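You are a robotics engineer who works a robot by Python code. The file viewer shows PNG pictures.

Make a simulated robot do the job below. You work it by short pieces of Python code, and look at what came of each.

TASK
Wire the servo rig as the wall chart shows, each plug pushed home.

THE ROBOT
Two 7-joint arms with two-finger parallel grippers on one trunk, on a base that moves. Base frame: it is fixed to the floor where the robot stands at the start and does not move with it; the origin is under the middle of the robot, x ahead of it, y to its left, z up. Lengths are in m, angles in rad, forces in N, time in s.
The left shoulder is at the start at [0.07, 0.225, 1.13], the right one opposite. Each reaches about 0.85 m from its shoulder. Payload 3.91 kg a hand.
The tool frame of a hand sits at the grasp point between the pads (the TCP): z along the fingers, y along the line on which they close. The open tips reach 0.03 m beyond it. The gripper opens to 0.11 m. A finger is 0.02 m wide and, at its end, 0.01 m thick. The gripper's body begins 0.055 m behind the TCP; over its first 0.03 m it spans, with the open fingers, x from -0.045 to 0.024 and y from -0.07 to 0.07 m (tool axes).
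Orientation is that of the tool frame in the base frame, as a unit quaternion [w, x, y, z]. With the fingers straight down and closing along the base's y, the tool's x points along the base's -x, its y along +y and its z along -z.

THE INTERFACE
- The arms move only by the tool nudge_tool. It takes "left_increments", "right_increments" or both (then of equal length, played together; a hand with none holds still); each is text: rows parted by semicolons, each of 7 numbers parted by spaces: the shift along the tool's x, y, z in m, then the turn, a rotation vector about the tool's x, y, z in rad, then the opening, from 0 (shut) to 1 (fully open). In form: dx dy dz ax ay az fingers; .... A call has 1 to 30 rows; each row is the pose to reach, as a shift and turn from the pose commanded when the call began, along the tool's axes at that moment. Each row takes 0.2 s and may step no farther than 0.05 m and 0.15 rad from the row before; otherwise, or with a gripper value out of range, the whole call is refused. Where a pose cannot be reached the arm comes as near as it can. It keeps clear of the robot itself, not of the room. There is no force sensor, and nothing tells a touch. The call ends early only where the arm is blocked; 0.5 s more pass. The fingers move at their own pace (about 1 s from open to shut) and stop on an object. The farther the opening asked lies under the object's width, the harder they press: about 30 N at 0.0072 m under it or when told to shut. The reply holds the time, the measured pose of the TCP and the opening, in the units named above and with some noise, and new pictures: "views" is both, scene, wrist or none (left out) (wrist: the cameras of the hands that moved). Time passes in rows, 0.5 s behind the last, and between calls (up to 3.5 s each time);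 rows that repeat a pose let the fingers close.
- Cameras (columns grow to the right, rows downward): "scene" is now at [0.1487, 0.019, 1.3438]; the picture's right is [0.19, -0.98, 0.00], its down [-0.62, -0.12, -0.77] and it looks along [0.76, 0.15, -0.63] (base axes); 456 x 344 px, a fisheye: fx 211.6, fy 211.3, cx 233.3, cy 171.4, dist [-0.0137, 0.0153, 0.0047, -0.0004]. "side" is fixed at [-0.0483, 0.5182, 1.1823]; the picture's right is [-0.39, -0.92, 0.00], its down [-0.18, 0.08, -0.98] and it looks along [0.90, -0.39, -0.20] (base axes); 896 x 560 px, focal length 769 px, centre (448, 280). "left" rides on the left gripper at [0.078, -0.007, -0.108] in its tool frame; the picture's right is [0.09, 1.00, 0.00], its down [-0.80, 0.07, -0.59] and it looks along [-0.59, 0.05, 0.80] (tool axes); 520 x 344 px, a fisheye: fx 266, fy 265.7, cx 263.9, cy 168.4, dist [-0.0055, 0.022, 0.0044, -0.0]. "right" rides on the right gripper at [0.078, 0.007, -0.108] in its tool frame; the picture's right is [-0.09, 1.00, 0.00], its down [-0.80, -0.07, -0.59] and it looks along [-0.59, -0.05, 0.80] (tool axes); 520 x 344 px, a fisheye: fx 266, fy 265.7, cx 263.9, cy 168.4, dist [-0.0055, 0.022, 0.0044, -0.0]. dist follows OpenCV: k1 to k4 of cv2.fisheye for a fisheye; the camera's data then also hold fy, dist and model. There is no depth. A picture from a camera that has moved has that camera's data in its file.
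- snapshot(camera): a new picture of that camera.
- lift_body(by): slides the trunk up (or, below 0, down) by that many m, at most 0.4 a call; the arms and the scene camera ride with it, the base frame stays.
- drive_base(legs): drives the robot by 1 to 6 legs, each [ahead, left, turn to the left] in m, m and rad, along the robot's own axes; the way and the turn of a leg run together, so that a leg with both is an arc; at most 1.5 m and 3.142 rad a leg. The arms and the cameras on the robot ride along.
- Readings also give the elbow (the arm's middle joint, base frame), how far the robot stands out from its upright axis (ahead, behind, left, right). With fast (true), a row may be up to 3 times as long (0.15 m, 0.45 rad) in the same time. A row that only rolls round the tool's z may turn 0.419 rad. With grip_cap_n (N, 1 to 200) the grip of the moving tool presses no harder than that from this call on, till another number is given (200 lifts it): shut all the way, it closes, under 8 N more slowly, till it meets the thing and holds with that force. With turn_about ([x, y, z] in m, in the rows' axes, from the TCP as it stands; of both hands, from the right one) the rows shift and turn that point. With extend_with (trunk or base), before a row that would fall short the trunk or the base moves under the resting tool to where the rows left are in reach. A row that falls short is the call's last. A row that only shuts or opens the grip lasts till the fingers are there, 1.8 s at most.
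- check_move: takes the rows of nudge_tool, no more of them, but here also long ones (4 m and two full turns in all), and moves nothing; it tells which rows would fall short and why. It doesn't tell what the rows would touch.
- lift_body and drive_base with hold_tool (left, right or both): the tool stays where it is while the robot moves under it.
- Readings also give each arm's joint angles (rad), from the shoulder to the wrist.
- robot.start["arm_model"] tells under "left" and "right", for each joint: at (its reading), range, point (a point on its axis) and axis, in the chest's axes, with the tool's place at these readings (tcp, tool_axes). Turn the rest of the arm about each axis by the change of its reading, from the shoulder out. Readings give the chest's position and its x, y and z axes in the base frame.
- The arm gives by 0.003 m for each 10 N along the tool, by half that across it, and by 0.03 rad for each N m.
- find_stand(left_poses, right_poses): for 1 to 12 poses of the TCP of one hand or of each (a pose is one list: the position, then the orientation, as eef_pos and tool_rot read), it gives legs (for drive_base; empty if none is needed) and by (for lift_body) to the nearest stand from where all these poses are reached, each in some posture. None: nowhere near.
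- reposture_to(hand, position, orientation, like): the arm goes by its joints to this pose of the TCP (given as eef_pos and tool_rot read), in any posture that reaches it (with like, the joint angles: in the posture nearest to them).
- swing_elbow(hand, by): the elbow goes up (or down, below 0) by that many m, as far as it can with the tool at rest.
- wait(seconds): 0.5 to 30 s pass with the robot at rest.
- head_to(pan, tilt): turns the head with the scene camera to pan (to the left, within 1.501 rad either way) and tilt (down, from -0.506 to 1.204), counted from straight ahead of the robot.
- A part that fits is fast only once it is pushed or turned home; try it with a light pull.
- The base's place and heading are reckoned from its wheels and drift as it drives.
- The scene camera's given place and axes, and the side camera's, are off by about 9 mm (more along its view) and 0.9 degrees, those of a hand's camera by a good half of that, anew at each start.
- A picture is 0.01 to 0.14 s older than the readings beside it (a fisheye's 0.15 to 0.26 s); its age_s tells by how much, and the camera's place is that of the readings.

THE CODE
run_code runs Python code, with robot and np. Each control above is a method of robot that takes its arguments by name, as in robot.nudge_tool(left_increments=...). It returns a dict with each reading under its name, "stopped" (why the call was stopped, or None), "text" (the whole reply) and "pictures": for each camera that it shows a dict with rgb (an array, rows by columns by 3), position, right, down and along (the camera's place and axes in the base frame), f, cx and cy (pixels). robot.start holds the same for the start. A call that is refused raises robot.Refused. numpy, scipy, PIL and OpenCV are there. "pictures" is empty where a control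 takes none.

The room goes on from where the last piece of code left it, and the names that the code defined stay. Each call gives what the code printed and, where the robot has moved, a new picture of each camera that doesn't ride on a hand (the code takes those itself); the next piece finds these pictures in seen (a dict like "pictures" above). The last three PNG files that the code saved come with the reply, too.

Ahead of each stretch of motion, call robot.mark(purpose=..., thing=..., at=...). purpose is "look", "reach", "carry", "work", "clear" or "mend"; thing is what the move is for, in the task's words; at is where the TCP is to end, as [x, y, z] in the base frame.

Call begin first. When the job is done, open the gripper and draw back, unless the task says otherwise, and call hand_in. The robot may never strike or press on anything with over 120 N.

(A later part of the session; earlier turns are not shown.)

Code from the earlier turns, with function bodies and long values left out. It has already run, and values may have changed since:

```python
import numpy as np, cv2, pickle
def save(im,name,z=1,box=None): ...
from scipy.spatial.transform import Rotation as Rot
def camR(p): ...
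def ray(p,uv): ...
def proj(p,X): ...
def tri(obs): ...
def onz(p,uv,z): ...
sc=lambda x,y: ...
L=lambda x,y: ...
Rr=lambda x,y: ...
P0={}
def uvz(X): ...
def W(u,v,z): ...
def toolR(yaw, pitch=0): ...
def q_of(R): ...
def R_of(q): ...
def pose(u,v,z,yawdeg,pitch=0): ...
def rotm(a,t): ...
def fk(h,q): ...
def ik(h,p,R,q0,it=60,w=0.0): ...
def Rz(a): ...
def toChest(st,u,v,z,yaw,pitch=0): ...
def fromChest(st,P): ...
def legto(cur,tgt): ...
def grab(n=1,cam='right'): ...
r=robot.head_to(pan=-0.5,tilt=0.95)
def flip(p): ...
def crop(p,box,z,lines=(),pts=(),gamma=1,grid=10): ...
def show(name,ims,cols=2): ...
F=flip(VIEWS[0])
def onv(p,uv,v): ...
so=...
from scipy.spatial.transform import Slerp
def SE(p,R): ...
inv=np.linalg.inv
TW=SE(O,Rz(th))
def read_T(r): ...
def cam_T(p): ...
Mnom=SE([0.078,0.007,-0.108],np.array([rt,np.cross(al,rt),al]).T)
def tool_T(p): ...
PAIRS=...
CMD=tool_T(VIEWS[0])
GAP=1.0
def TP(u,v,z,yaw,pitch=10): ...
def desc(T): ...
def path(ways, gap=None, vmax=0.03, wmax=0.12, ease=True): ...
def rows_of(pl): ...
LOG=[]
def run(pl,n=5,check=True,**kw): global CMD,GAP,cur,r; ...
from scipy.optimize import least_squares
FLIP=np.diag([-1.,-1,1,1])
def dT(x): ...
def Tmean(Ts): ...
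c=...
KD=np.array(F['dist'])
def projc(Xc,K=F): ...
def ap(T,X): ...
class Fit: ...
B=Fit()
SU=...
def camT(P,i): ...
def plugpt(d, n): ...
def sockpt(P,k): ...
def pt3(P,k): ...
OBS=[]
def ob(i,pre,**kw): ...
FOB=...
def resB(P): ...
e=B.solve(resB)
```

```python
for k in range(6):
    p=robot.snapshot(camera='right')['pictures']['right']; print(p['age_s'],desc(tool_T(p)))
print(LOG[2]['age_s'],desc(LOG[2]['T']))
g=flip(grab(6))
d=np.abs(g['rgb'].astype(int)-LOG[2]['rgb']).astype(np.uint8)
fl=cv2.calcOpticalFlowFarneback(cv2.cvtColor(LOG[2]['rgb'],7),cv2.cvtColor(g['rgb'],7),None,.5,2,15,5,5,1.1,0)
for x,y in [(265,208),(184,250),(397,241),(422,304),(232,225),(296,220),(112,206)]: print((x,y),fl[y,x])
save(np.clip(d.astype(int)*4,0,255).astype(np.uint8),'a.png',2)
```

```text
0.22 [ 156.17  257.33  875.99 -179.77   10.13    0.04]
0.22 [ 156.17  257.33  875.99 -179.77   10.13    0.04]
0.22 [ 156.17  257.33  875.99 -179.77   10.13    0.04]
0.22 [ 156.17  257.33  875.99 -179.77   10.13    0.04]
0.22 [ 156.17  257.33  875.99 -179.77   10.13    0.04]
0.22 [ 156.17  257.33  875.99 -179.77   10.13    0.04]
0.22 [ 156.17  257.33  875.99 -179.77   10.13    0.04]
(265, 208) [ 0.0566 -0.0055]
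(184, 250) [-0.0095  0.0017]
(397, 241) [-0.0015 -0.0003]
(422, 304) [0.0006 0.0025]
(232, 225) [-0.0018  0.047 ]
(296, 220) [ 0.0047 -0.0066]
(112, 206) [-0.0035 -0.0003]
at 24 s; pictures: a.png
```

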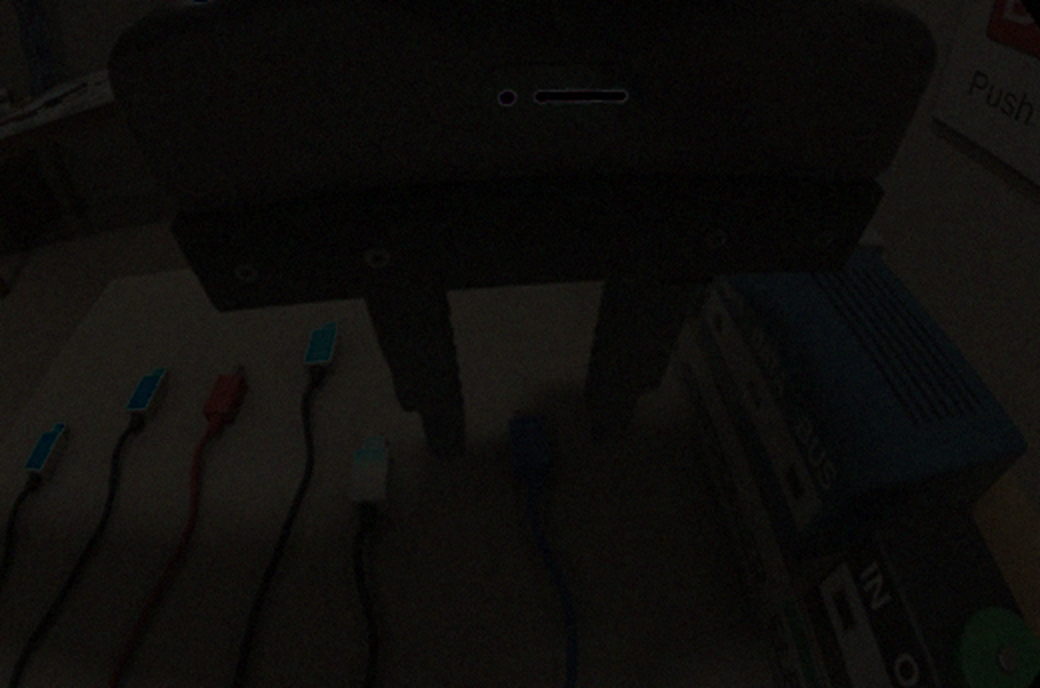

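```python
def record(n=5,tag=''):
    global cur
    g=grab(n); cur=flip(g); cur['T']=tool_T(g); cur['Tr']=inv(TW)@read_T(r); cur['Tm']=Tmean([cur['T'],cur['Tr']]); cur['gap']=r['right_finger_gap']; cur['cmd']=CMD.copy(); cur['q']=r['right_joint angles']; cur['i']=len(LOG)
    cur['side']=grab(3,'side'); LOG.append(cur)
    print('#%d t=%.1f cmd'%(cur['i'],r['time']),desc(CMD),'\n   cam',desc(cur['T']),'\n   rd ',desc(cur['Tr']),'gap',cur['gap'],'elbow',uvz(r['right_elbow']).round(2),'q',np.round(r['right_joint angles'],2),'chest z',r['chest position'][2])
    return cur
def rest(s=0.5):
    global r
    r=robot.wait(seconds=s); return record()
print(desc(inv(TW)@PAIRS[-1][0]))
c=rest()
fl=cv2.calcOpticalFlowFarneback(cv2.cvtColor(LOG[2]['rgb'],7),cv2.cvtColor(c['rgb'],7),None,.5,2,15,5,5,1.1,0)
for x,y in [(265,208),(184,250),(397,241),(422,304),(232,225),(296,220),(112,206),(20,235)]: print((x,y),fl[y,x])
show('a.png',[crop(c,(195,180,245,235),12,gamma=.6),crop(c,(280,175,330,230),12,gamma=.6),crop(c,(245,198,285,250),12,gamma=.7)],3)
```

```text
[ 156.82  256.51  876.7  -179.83   10.2    -0.09]
#3 t=24.4 cmd [ 158.  257.  875. -180.   10.   -0.] 
   cam [157.97 255.34 876.07 179.93  10.05   0.07] 
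   rd  [157.11 256.59 876.8  179.83   9.95   0.14] gap 0.0356 elbow [ 0.21 -0.1   1.05] q [ 0.28 -0.15  0.24  1.41 -0.3  -1.66 -1.28] chest z 1.3306
(265, 208) [-0.0456 -0.4946]
(184, 250) [-0.004 -0.088]
(397, 241) [ 0.5916 -1.1544]
(422, 304) [ 1.0584 -1.2411]
(232, 225) [ 1.3423 -0.3662]
(296, 220) [-0.6605  0.1593]
(112, 206) [-0.5555  0.1904]
(20, 235) [-0.6174  0.802 ]
at 24 s; pictures: scene, side, a.png
```

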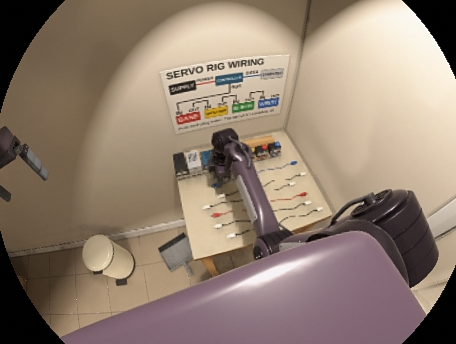

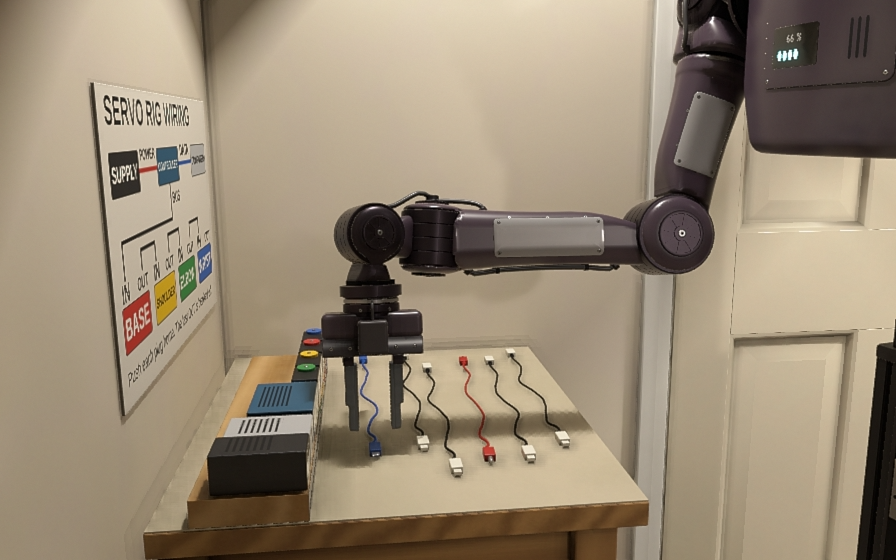

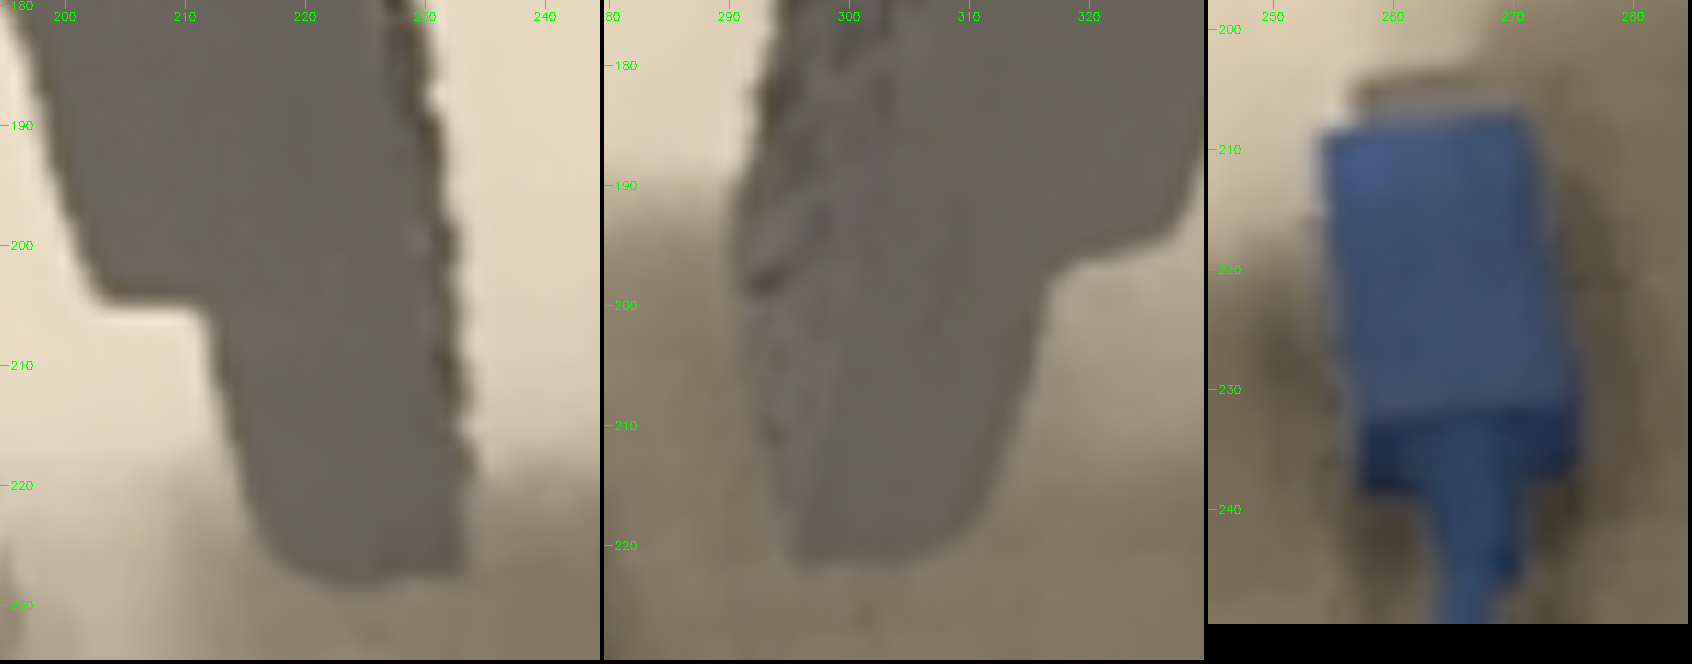

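```python
def track(i,j,pts,win=13):
    a=cv2.cvtColor(LOG[i]['rgb'],7); b=cv2.cvtColor(LOG[j]['rgb'],7)
    p,st_,er=cv2.calcOpticalFlowPyrLK(a,b,np.float32(pts),None,winSize=(win,win),maxLevel=1); return p
o2=[o for o in OBS if o[0]==2]
for o,p in zip(o2,track(2,3,[o[2] for o in o2])): OBS.append((3,o[1],p.astype(float)))
B.add('v3',np.zeros(6),[.00035]*3+[.0009]*3); LOG[3]['Tm']=Tmean([LOG[3]['T'],LOG[3]['Tr'],LOG[2]['T'],inv(TW)@PAIRS[4][0]])
B.add('v1',np.zeros(6),[.0012]*3+[.003]*3); B.add('v2',np.zeros(6),[.001]*3+[.004]*3)
FOB=[f_ for f_ in FOB if f_[0]>.1]+[(.0356,0,1,(233.5,227.5)),(.0356,0,-1,(295,221.8)),(.0356,1,1,(233,198)),(.0356,1,-1,(290,194))]
B.add('ytilt',0,1)
e=B.solve(resB); print('rms',np.sqrt(np.mean(e**2)))
for k in B.v: print(k,(B.v[k]*1000).round(2),(B.sd[k]*1000).round(2))
print(e[-16:].reshape(-1,2).T)
```

```text
rms 0.8274317376806648
mount [ 3.65  1.68 -5.58 -6.59  6.42  3.05] [0.47 0.57 0.88 1.49 2.81 2.31]
zt [819.46] [0.88]
fing [10.2  -9.55 30.13  0.7 ] [0.42 0.66 0.49 0.23]
dim_w [21.77 12.56  7.97  7.21  7.76  3.87] [0.12 0.1  0.14 0.19 0.15 0.44]
dim_b [21.03 12.63  8.07  6.42  7.73  1.78] [0.17 0.13 0.2  0.25 0.23 0.6 ]
dim_r [21.67 12.15  7.82  8.    5.    5.  ] [0.18 0.18 0.18 3.   3.   3.  ]
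rig [320.84 -15.78 865.13] [0.7  3.99 0.91]
SUP [30.] [20.]
PC_DATA [82.9] [0.88]
C_POW [132.84] [0.76]
C_DATA [164.86] [0.71]
C_BUS [196.74] [0.69]
E_IN [232.85] [0.69]
E_OUT [258.8] [0.73]
S_IN [291.51] [0.77]
S_OUT [317.58] [0.81]
B_IN [350.5] [0.88]
B_OUT [376.62] [0.94]
W_IN [409.76] [1.07]
blueN [ 145.15  258.06 3164.6 ] [0.53 0.37 5.48]
w1N [ 154.98  202.9  3141.13] [0.42 0.34 5.24]
w2N [  87.66  174.01 3134.88] [0.5  0.42 5.78]
redN [ 112.65  133.03 3082.66] [0.47 0.45 7.75]
w3N [ 109.66   89.17 3098.16] [0.52 0.54 8.41]
v0 [-0.36  0.53 -0.52 -0.49  0.1   0.26] [0.45 0.44 0.42 1.09 1.12 0.96]
v1 [-0.64 -0.06 -0.43  0.3  -3.73 -0.38] [0.42 0.47 0.37 1.88 2.29 1.18]
v2 [ 0.77  0.53 -0.44  0.73  0.6  -1.85] [0.31 0.34 0.32 1.46 1.67 1.09]
CTL [122.06 321.36 873.61] [1.5  3.55 2.52]
CBL [121.04 323.67 857.28] [0.81 0.61 0.96]
CTR [207.99 321.97 871.85] [0.75 0.86 1.15]
CBR [207.81 322.38 857.38] [0.74 0.82 1.19]
ETL [223.26 320.58 873.47] [0.72 0.91 1.2 ]
EBL [223.31 321.44 857.94] [0.71 0.86 1.22]
gscrew [258.56 335.95 890.72] [0.75 1.24 1.2 ]
v3 [ 0.29  0.01  0.38  0.16  0.19 -0.19] [0.3  0.32 0.3  0.85 0.86 0.8 ]
ytilt [0.] [1000.]
[[ 0.0502  0.6174  0.6275 -0.4113  0.5521  0.0961 -0.9152 -0.0111]
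 [-0.2616  1.1031 -0.6042 -0.2277 -1.0581 -0.162   0.5051  0.2248]]
at 24 s; pictures: none, as the robot has not moved
```

```python
PITCH=6
def path(ways,gap=None,vmax=0.03,wmax=0.12,start=None):
    # smooth path through the waypoints, as a list of (T,opening); slows down at its end
    Ts=[CMD if start is None else start]+list(ways); P=np.array([T[:3,3] for T in Ts]); Rs=Rot.from_matrix([T[:3,:3] for T in Ts])
    vm=np.broadcast_to(vmax,len(ways))
    seg=np.array([max(np.linalg.norm(P[i+1]-P[i])/vm[i],(Rs[i].inv()*Rs[i+1]).magnitude()/wmax,1e-3) for i in range(len(ways))])
    s=np.r_[0,np.cumsum(seg)]; tot=s[-1]; n=max(1,int(np.ceil(tot+(1.6 if tot>1 else 0))))
    v=np.ones(n)
    if n>=3: v[0]=0.6; v[-1]=0.2; v[-2]=0.6
    t=np.minimum(np.cumsum(v)/v.sum()*tot,tot); sl=Slerp(s,Rs); out=[]
    gs=[GAP]*len(ways) if gap is None else (list(gap) if np.ndim(gap) else [gap]*len(ways))
    for a in t: out.append((SE([np.interp(a,s,P[:,k]) for k in range(3)],sl(a).as_matrix()),float(gs[min(max(np.searchsorted(s,a-1e-9)-1,0),len(gs)-1)])))
    return out
def run(pl,settle=True,check=True,**kw):
    global CMD,GAP,r
    tx=rows_of(pl)
    if check:
        c_=robot.check_move(right_increments=tx)
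        if c_['text']!='every row is in reach': print(c_['text']); raise RuntimeError('falls short')
    r=robot.nudge_tool(right_increments=tx,**kw); CMD,GAP=pl[-1]
    if r['stopped'] or 'short' in r['text']: print('!!',r['text']); record(); raise RuntimeError('stopped')
    if settle: r=robot.wait(seconds=0.5)
    return record()
def mark(purpose,thing,T): robot.mark(purpose=purpose,thing=thing,at=[float(a) for a in (TW@T)[:3,3]])
def grasp_T(x,zt,back=0.0025,clear=0.0012,pitch=None):
    pitch=np.radians(PITCH if pitch is None else pitch); R=toolR(x[2],pitch); f=np.array([np.cos(x[2]),np.sin(x[2]),0])
    tip=np.array([x[0],x[1],zt+clear+0.0102*np.sin(pitch)])-back*f
    return SE(tip-R@np.array([0.0003,0,0.0301]),R)
Ttrue=LOG[3]['Tm']@dT(B.v['v3']); Eoff=CMD@inv(Ttrue); print(desc(Ttrue))
Tg=grasp_T(B.v['blueN'],B.v['zt'][0]); print(desc(Tg))
up=lambda T,dz: SE(T[:3,3]+[0,0,dz],T[:3,:3])
mark('reach','blue DATA cable, left plug',Tg)
c=run(path([Eoff@up(Tg,0.012),Eoff@Tg],vmax=0.012))
show('a.png',[crop(c,(0,110,520,344),3,grid=20)])
show('b.png',[crop(c,(215,165,315,250),10,gamma=.7),crop(c['side'],(335,410,415,475),10,gamma=.7)])
```

```text
[ 157.24  256.43  875.97 -179.95   10.07    0.03]
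[ 150.49  258.19  851.69 -178.68    6.      0.  ]
#4 t=26.0 cmd [ 151.29  258.77  850.72 -178.74    5.93   -0.03] 
   cam [ 150.9   258.76  851.33 -178.86    6.05   -0.02] 
   rd  [ 149.8   258.14  850.6  -178.98    6.02   -0.02] gap 0.0357 elbow [ 0.22 -0.1   1.05] q [ 0.29 -0.08  0.12  1.32 -0.28 -1.59 -1.22] chest z 1.3306
at 26 s; pictures: scene, side, a.png, b.png
```

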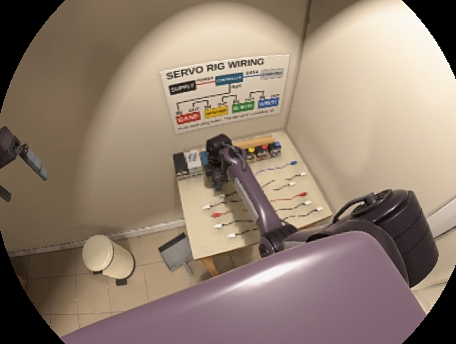

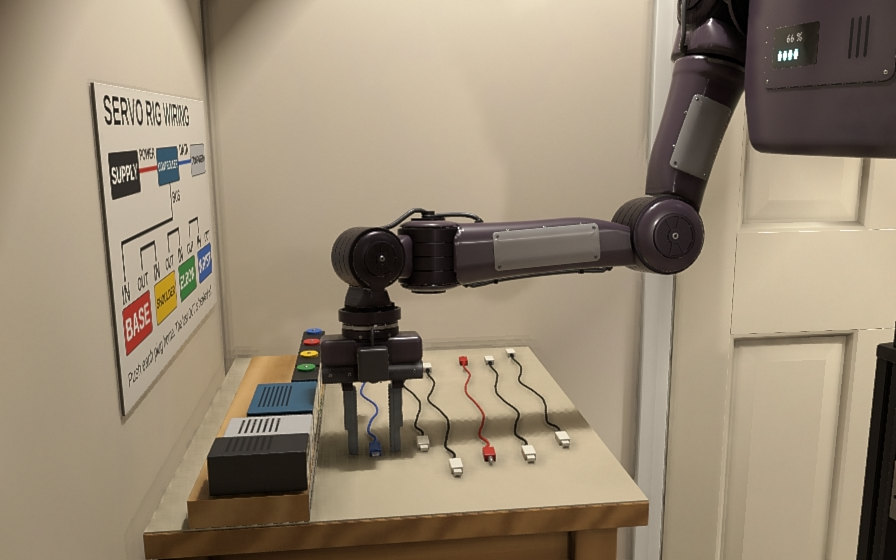

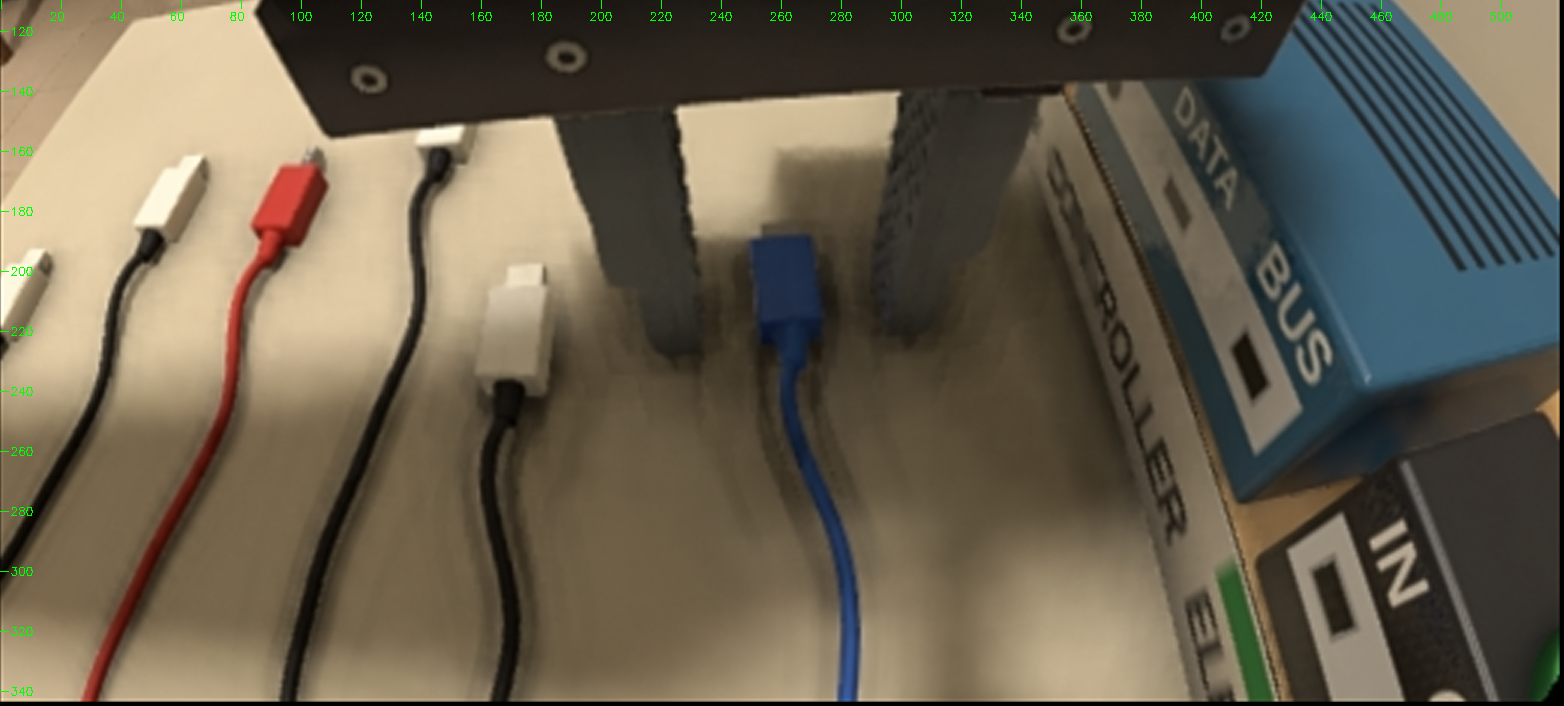

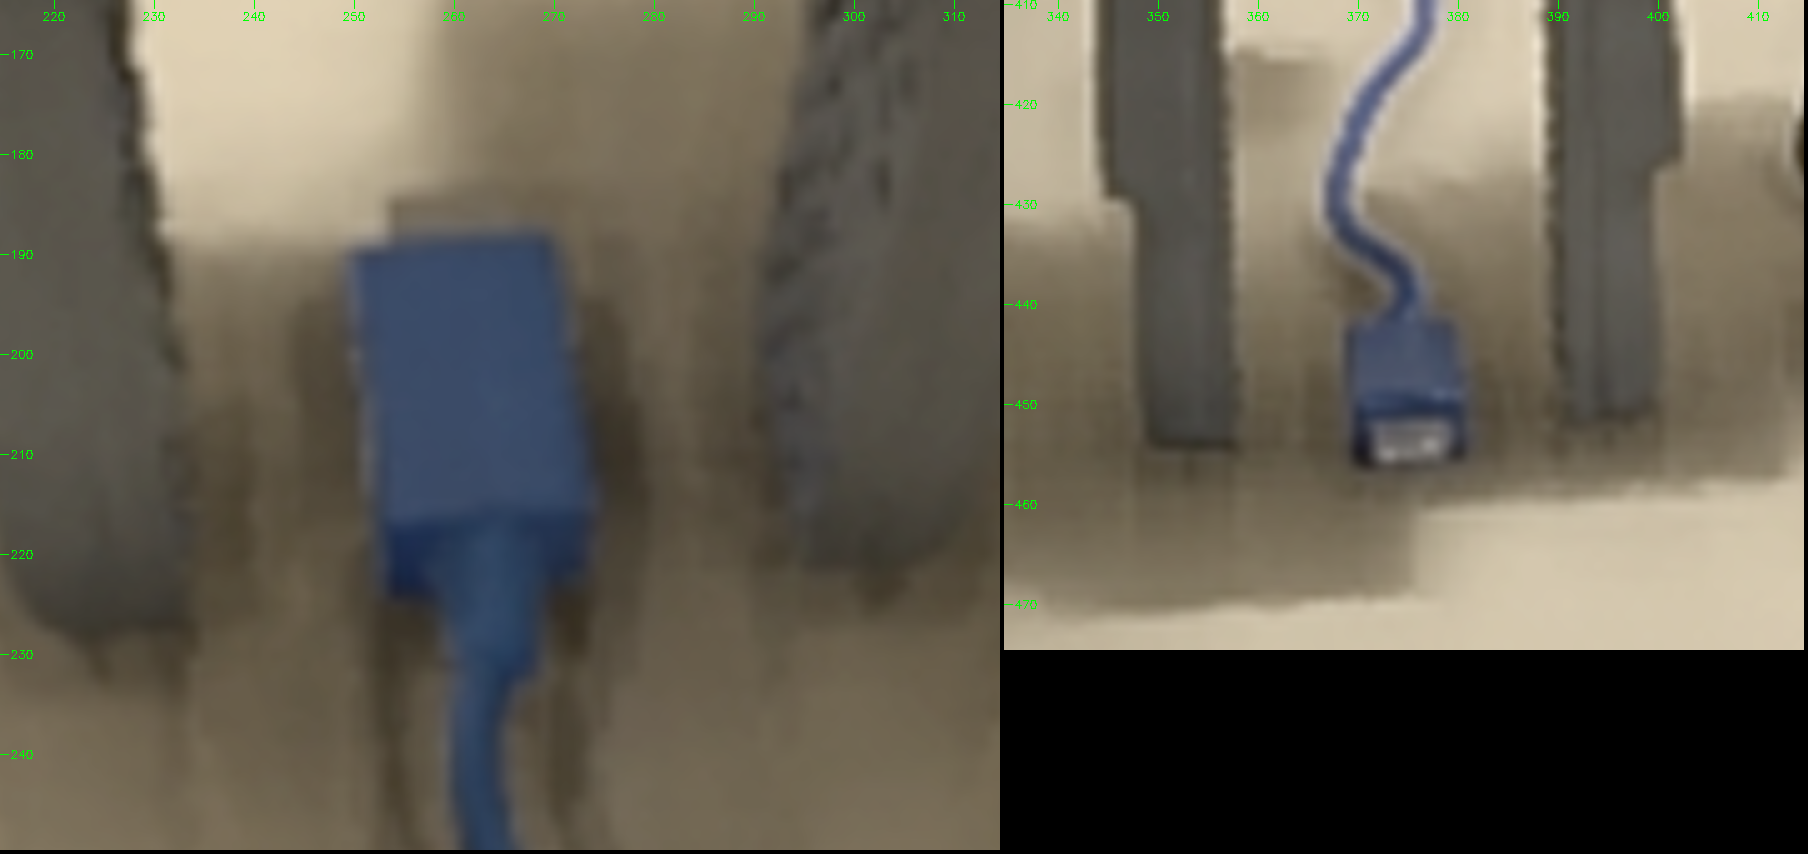

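```python
from scipy.ndimage import map_coordinates, gaussian_filter
import copy
G=Fit()
for k in ['mount','zt','rig','dim_w','dim_b','dim_r']+list(SU)+['blueN','w1N','w2N','redN','w3N']:
    G.add(k,B.pr[k][0],B.pr[k][1]); G.v[k]=B.v[k].copy()
G.add('fing',*B.pr['fing']); G.v['fing']=B.v['fing'].copy()
G.add('sd_w',[.009,.005],.002); G.add('sd_b',[.009,.0035],.002); G.add('sd_r',[.0065,.0065],.002); G.add('plate',[.0155,.0095,.0115],.002)
STYPE={k:('r' if k in('SUP','C_POW') else 'b' if 'DATA' in k else 'w') for k in SU}
G.add('W_OUT',0.436,.003); G.v['SUP']=np.array([.027])
PLATES=[('C_POW','C_BUS',2),('E_IN','E_OUT',1),('S_IN','S_OUT',1),('B_IN','B_OUT',1),('W_IN','W_OUT',1)]
def rigT(P): return SE([0.25,P['rig'][0],P['rig'][2]],Rz(np.arctan(P['rig'][1])))
def rig_segs(P):
    # segments run so that the inside is on their left, seen from the front; pol=+1: inside brighter
    out=[];names=[];pol=[]
    def poly(pts,name,p_):
        for i in range(len(pts)): out.append([pts[i],pts[(i+1)%len(pts)]]); names.append(name); pol.append(p_)
    for k in SU:
        u_=P[k][0]-.25; w_,h_=P['sd_'+STYPE[k]]/2
        if STYPE[k]=='r': poly([(u_+w_*np.cos(a)*1.02,0,h_*np.sin(a)*1.02) for a in np.arange(12)*np.pi/6],k,-1)
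        else: poly([(u_-w_,0,-h_),(u_+w_,0,-h_),(u_+w_,0,h_),(u_-w_,0,h_)],k,-1)
    for a,b,j in PLATES:
        u0=P[a][0]-.25-P['plate'][j]; u1=P[b][0]-.25+P['plate'][j]; h_=P['plate'][0]/2
        poly([(u0,0,-h_),(u1,0,-h_),(u1,0,h_),(u0,0,h_)],'pl'+a,1)
    return ap(rigT(P),np.array(out)),names,pol
def plug_segs(d,ty):
    L_,W_,H_,nl,nw,nh=d; l,w,h=L_/2,W_/2,H_/2; p_=1 if ty=='w' else 0
    s=[[(-l,-w,h),(l,-w,h)],[(l,w,h),(-l,w,h)],[(-l,w,h),(-l,-w,h)]]
    if ty=='w':
        s+=[[(l+.002,-nw/2,nh/2),(l+nl,-nw/2,nh/2)],[(l+nl,-nw/2,nh/2),(l+nl,nw/2,nh/2)],[(l+nl,nw/2,nh/2),(l+.002,nw/2,nh/2)]]
    else: s+=[[(l,-w,h),(l,w,h)]]
    return np.array(s,float),[p_]*len(s)
def plugT(P,k):
    x=P[k]; return SE([x[0],x[1],P['zt'][0]+P['dim_'+k[0]][2]/2],Rz(x[2]))
def toolT(P,i): return LOG[i]['Tm']@dT(P['v%d'%i])
def camT(P,i): return toolT(P,i)@Mnom@dT(P['mount'])@FLIP
HELD0=lambda: SE([0,0,0],toolR(0,np.radians(PITCH)).T)
def heldT(P,k):   # plug in the tool frame; x[:3] in the tool's axes, x[3:] turn in the plug's axes
    x=P[k]; return SE(x[:3],HELD0()[:3,:3]@Rot.from_rotvec(x[3:]).as_matrix())
def obj_segs(P,i,ob_):
    if ob_=='rig': s,n,p_=rig_segs(P); return s,p_
    if ob_[0]=='h':
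        ty=ob_[2]; s,p_=plug_segs(P['dim_'+ty],ty); return ap(toolT(P,i)@heldT(P,ob_),s),p_
    s,p_=plug_segs(P['dim_'+ob_[0]],ob_[0]); return ap(plugT(P,ob_),s),p_
def handmask(P,i,extra=()):
    m=np.zeros((344,520),np.uint8); Mi=inv(Mnom@dT(P['mount'])@FLIP); g_=LOG[i]['gap']/2
    def box(x,y,z):
        X=np.array([[a,b,c_] for a in np.linspace(*x,3) for b in np.linspace(*y,5) for c_ in np.linspace(*z,4)]); cv2.fillConvexPoly(m,cv2.convexHull(np.round(projc(ap(Mi,X))).astype(np.int32)),1)
    for s_ in(1,-1):
        box((-.0105,.0105),(s_*g_,s_*(g_+.0115)),(0,.0305)); box((-.011,.012),(s_*g_,s_*(g_+.0155)),(-.06,.004))
    cv2.fillPoly(m,[np.array([(0,0),(520,0),(520,100),(440,110),(424,137),(260,146),(110,158),(84,115),(0,100)])],1)
    return m
EDG={}
def measure(P,i,ob_,rad=2.5,minG=6):
    c_=LOG[i]
    if 'sm' not in c_: c_['sm']=gaussian_filter(c_['rgb'].astype(float),(0.5,0.5,0))
    s,pol=obj_segs(P,i,ob_); Ci=inv(camT(P,i)); uv=projc(ap(Ci,s)); m=handmask(P,i)
    if ob_[0]=='h': m[:]=0
    else:
        m=cv2.dilate(m,np.ones((5,5),np.uint8))
        for o2 in c_.get('occ',[]):
            if o2!=ob_:
                T=toolT(P,i)@heldT(P,o2) if o2[0]=='h' else SE(*[a for a in (sockpt(P,o2[2:])-rigT(P)[:3,1]*0.011,rigT(P)[:3,:3]@Rz(np.pi/2))])
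                for xs,w_,h_ in [((-.025,.011),.0078,.0055),((.011,.0185 if o2[0]=='h' else .011),.005,.003)]:
                    X=np.array([[a,b,c2] for a in xs for b in(-w_,w_) for c2 in(-h_,h_)]); cv2.fillConvexPoly(m,cv2.convexHull(np.round(projc(ap(Ci@T,X))).astype(np.int32)),1)
    out=[]; d=np.arange(-rad-.5,rad+.51,0.25); zc=ap(Ci,s)[...,2]
    for j in range(len(s)):
        if zc[j].min()<0.02: continue
        ln=np.linalg.norm(uv[j,1]-uv[j,0]); n=int(np.clip((ln-2)/2.0,1,12)); mg=min(1.5/ln,.5)
        ts=np.linspace(mg,1-mg,n) if n>1 else np.array([.5])
        X=s[j,0]+ts[:,None]*(s[j,1]-s[j,0]); q=projc(ap(Ci,X)); tg=projc(ap(Ci,X+1e-3*(s[j,1]-s[j,0])))-q; tg/=np.linalg.norm(tg,axis=1)[:,None]
        for t_,q_,tg_ in zip(ts,q,tg):
            nn=np.array([tg_[1],-tg_[0]])    # to the inside
            if not(4<q_[0]<515 and 4<q_[1]<339) or m[int(q_[1]+.5),int(q_[0]+.5)] or np.hypot(q_[0]-255,q_[1]-174)>295: continue
            pp=q_+d[:,None]*nn; pr=np.stack([np.mean([map_coordinates(c_['sm'][...,ch],(pp[:,1]+e_*tg_[1],pp[:,0]+e_*tg_[0]),order=1) for e_ in(-.6,0,.6)],0) for ch in range(3)],1)
            gr=pr[4:]-pr[:-4]; dd=d[2:-2]
            gg=gr@np.array([.3,.59,.11])*pol[j] if pol[j] else np.linalg.norm(gr,axis=1)/1.7
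            k=np.argmax(gg*np.exp(-.5*(dd/(rad*1.2))**2))
            while 0<k<len(gg)-1 and max(gg[k-1],gg[k+1])>gg[k]: k+=1 if gg[k+1]>gg[k-1] else -1
            if k in(0,len(gg)-1) or gg[k]<minG: continue
            wv=np.clip(gg-0.6*gg[k],0,None)*(np.abs(dd-dd[k])<=1.25); off=(wv*dd).sum()/wv.sum()
            out.append([j,t_,*(q_+off*nn),*nn,0.25+2.5/gg[k]])
    EDG[(i,ob_)]=np.array(out).reshape(-1,7); return len(out)
def res_edges(P,items):
    e=[]; cache={}; Cs={}
    for i,ob_ in items:
        E=EDG[(i,ob_)]
        if not len(E): continue
        if ob_[0]=='h': s=obj_segs(P,i,ob_)[0]
        else:
            if ob_ not in cache: cache[ob_]=obj_segs(P,i,ob_)[0]
            s=cache[ob_]
        if i not in Cs: Cs[i]=inv(camT(P,i))
        j=E[:,0].astype(int); X=s[j,0]+E[:,1:2]*(s[j,1]-s[j,0])
        e.append(((projc(ap(Cs[i],X))-E[:,2:4])*E[:,4:6]).sum(1)/E[:,6])
    return np.concatenate(e)
def res_fing(P):
    Mi=inv(Mnom@dT(P['mount'])@FLIP); f_=P['fing']
    return np.ravel([(projc(ap(Mi,[f_[j],s_*(g_/2+f_[3]),f_[2]]))-uv)/(0.5 if j==0 else np.array([.7,2])) for g_,j,s_,uv in FOB])
def overlay(P,i,obs,box,z,gamma=.8,pts=True):
    ls=[];ps=[];Ci=inv(camT(P,i))
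    for ob_ in obs:
        s=obj_segs(P,i,ob_)[0]
        for a in s:
            X=ap(Ci,np.linspace(a[0],a[1],6))
            if X[:,2].min()>.02: ls.append((projc(X),(0,255,255)))
        if pts and (i,ob_) in EDG: ps+=[(a[2:4],(255,0,255)) for a in EDG[(i,ob_)]]
    return crop(LOG[i],box,z,ls,ps,gamma,grid=10 if z>4 else 20)
for i in range(4): G.add('v%d'%i,*B.pr['v%d'%i]); G.v['v%d'%i]=B.v['v%d'%i].copy()
G.add('v4',np.zeros(6),[.0004]*3+[.001]*3)
ITEMS=[(i,'rig') for i in(0,1,3,4)]+[(0,k) for k in['w1N','w2N','w3N','redN']]+[(1,k) for k in['w1N','w2N','blueN']]+[(3,k) for k in['w1N','w2N','w3N','redN','blueN']]+[(4,k) for k in['w1N','w3N','redN','blueN']]
import time; t0=time.time()
for rad in(2.5,1.5):
    print([measure(G.v,*it,rad=rad) for it in ITEMS])
    e=G.solve(lambda P:np.r_[res_edges(P,ITEMS),res_fing(P)],nfev=8); print('rms',np.sqrt(np.mean(e**2)),time.time()-t0)
for k in G.v: print(k,(G.v[k]*1000).round(2),(G.sd[k]*1000).round(2))
show('a.png',[overlay(G.v,4,['rig','blueN','w1N'],(150,140,480,344),5)]); show('b.png',[overlay(G.v,1,['rig','blueN','w1N'],(190,140,520,330),5)])
```

```text
[181, 183, 122, 80, 19, 18, 24, 19, 37, 33, 27, 38, 23, 25, 26, 36, 36, 27, 29, 37]
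rms 0.7805662355493365 2.6041152477264404
[189, 185, 122, 116, 19, 18, 24, 19, 37, 33, 28, 40, 25, 25, 26, 37, 37, 27, 28, 39]
rms 0.6749681007285729 5.11927604675293
mount [ 3.78  2.04 -6.07 -5.04  5.32  4.93] [0.41 0.56 0.85 1.27 2.51 2.1 ]
zt [816.94] [1.71]
rig [320.81 -19.78 864.77] [0.59 3.48 0.86]
dim_w [21.89 12.66 10.43  7.26  7.94  6.17] [2.11 0.06 1.5  2.11 0.13 1.51]
dim_b [21.35 13.07 10.16  6.    8.    3.  ] [0.15 0.1  1.5  3.   3.   3.  ]
dim_r [21.24 12.38 10.35  8.    5.    5.  ] [0.19 0.11 1.5  3.   3.   3.  ]
SUP [30.] [20.]
PC_DATA [82.32] [0.75]
C_POW [132.62] [0.65]
C_DATA [164.59] [0.64]
C_BUS [196.77] [0.63]
E_IN [232.86] [0.64]
E_OUT [258.75] [0.66]
S_IN [291.54] [0.69]
S_OUT [317.82] [0.72]
B_IN [350.39] [0.77]
B_OUT [376.94] [0.82]
W_IN [409.14] [0.89]
blueN [ 144.91  257.73 3142.91] [0.49 0.31 7.67]
w1N [ 154.77  202.3  3128.78] [1.12 0.29 4.94]
w2N [  87.44  173.77 3131.83] [1.14 0.36 6.69]
redN [ 112.12  132.73 3080.47] [0.42 0.38 9.43]
w3N [ 109.32   88.77 3087.88] [1.15 0.47 8.16]
fing [10.22 -9.51 30.04  0.8 ] [0.42 0.66 0.49 0.23]
sd_w [9.45 5.44] [0.08 0.06]
sd_b [10.21  4.04] [0.21 0.11]
sd_r [6.71 6.62] [0.23 0.23]
plate [14.3   9.49 11.55] [0.07 0.06 0.08]
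W_OUT [436.] [3.]
v0 [-0.11  0.33 -0.21 -1.57 -0.81 -1.1 ] [0.44 0.42 0.41 0.99 1.06 0.86]
v1 [-0.79  0.23 -0.01  1.44 -3.89  0.17] [0.37 0.43 0.3  1.39 1.92 0.89]
v2 [ 0. -0. -0.  0.  0. -0.] [1. 1. 1. 4. 4. 4.]
v3 [ 0.36  0.25  0.41  0.5  -0.19  1.26] [0.25 0.26 0.24 0.73 0.79 0.67]
v4 [-0.09 -0.25 -0.42  0.22  1.19 -0.85] [0.25 0.26 0.26 0.77 0.84 0.71]
at 26 s; pictures: a.png, b.png
```

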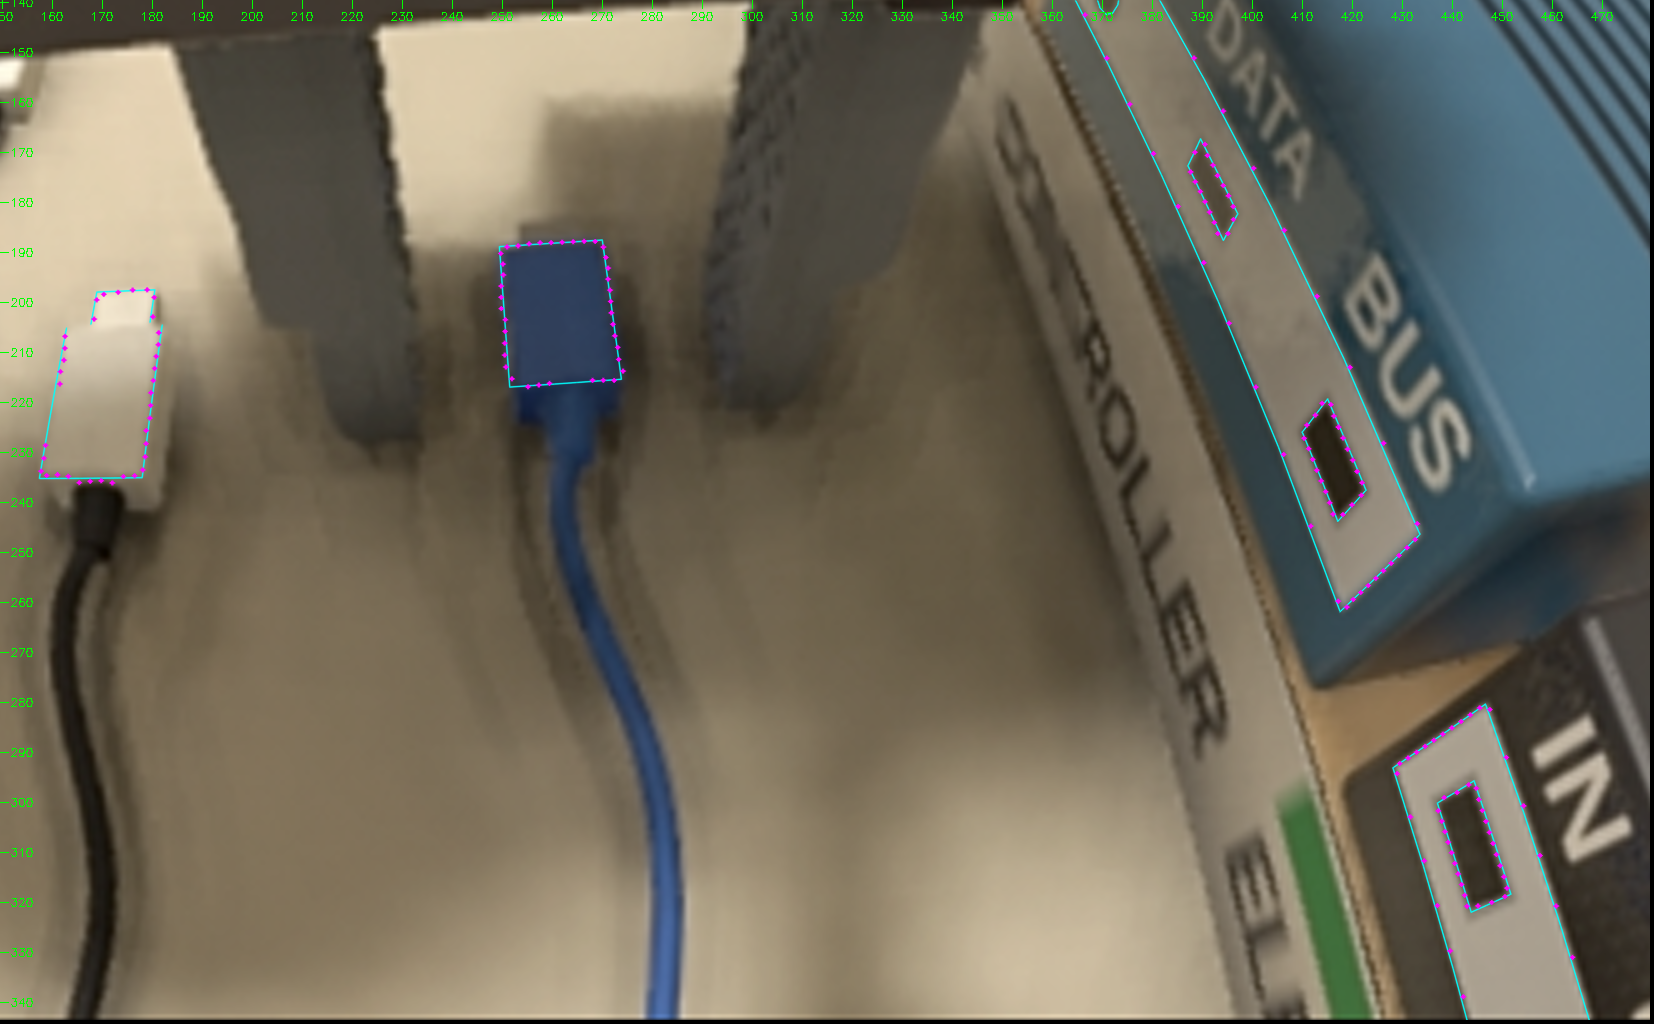

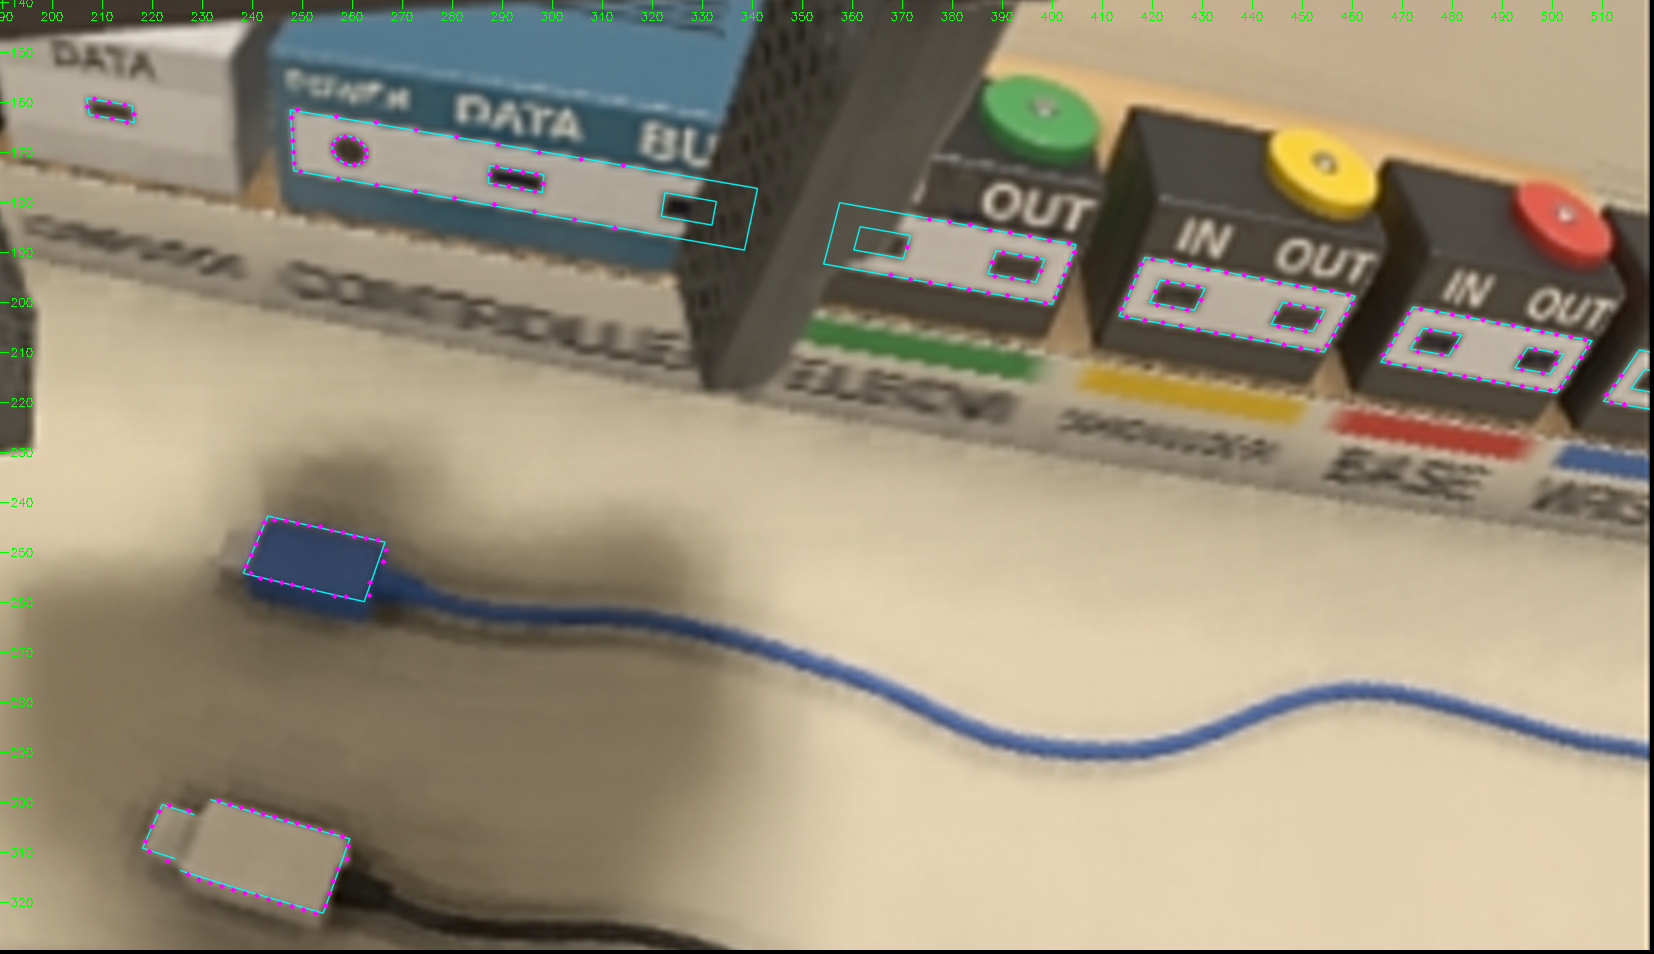

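```python
def setprior(k,x,s): 
    G.add(k,x,s)
setprior('dim_w',[.0217,.0126,.008,.0072,.008,.004],[.00015,.0002,.0001,.0003,.0002,.0003])
setprior('dim_b',[.0213,.0128,.008,.0065,.0085,.0025],[.0002,.0003,.0001,.0003,.0003,.0003])
setprior('dim_r',[.0215,.0125,.008,.008,.005,.005],[.0002,.0003,.0001,.0003,.0003,.0003]); G.v['zt']=np.array([.8193])
def plug_segs(d,ty):
    L_,W_,H_,nl,nw,nh=d; l,w,h=L_/2,W_/2,H_/2; p_=1 if ty=='w' else 0
    s=[[(-l,-w,h),(l,-w,h)],[(l,w,h),(-l,w,h)],[(-l,w,h),(-l,.0025,h)],[(-l,-.0025,h),(-l,-w,h)]]
    if ty=='w':
        s+=[[(l+.002,-nw/2,nh/2),(l+nl,-nw/2,nh/2)],[(l+nl,-nw/2,nh/2),(l+nl,nw/2,nh/2)],[(l+nl,nw/2,nh/2),(l+.002,nw/2,nh/2)]]
    else: s+=[[(l,-w,h),(l,w,h)]]
    return np.array(s,float),[p_]*len(s)
for rad in(1.5,):
    [measure(G.v,*it,rad=rad) for it in ITEMS]
    e=G.solve(lambda P:np.r_[res_edges(P,ITEMS),res_fing(P)],nfev=8); print('rms',np.sqrt(np.mean(e**2)))
for k in ['mount','zt','rig','dim_w','dim_b','dim_r','blueN','v4']: print(k,(G.v[k]*1000).round(2),(G.sd[k]*1000).round(2))
def held_from(P,i,k):
    D=inv(toolT(P,i))@plugT(P,k); return np.r_[D[:3,3],Rot.from_matrix(HELD0()[:3,:3].T@D[:3,:3]).as_rotvec()]
h0=held_from(G.v,4,'blueN'); print('plug in tool',h0*1000)
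c=run([(CMD,0.0)])
show('a.png',[crop(c,(215,165,315,250),10,gamma=.7),crop(c['side'],(335,410,415,475),10,gamma=.7)])
```

```text
rms 0.6489252004391964
mount [ 3.84  1.99 -6.02 -5.21  5.03  4.79] [0.41 0.56 0.83 1.27 2.51 2.11]
zt [819.34] [0.83]
rig [320.65 -19.96 864.89] [0.57 3.49 0.86]
dim_w [21.72 12.65  8.07  7.26  8.    3.88] [0.14 0.06 0.08 0.17 0.12 0.2 ]
dim_b [21.37 13.01  7.95  6.5   8.5   2.5 ] [0.14 0.09 0.09 0.3  0.3  0.3 ]
dim_r [21.43 12.38  7.99  8.    5.    5.  ] [0.15 0.11 0.08 0.3  0.3  0.3 ]
blueN [ 145.1   257.67 3143.33] [0.48 0.3  7.75]
v4 [-0.04 -0.23 -0.43  0.19  0.98 -1.25] [0.25 0.26 0.26 0.78 0.85 0.73]
plug in tool [ -2.3144   0.9243  28.4678   0.7077  -0.3928 -18.343 ]
#5 t=27.4 cmd [ 151.29  258.77  850.72 -178.74    5.93   -0.03] 
   cam [ 150.95  258.71  851.29 -178.84    5.96   -0.03] 
   rd  [ 149.83  258.04  850.6  -178.98    5.9    -0.03] gap 0.0119 elbow [ 0.22 -0.1   1.05] q [ 0.29 -0.08  0.12  1.32 -0.28 -1.59 -1.22] chest z 1.3306
at 27 s; pictures: scene, side, a.png
```

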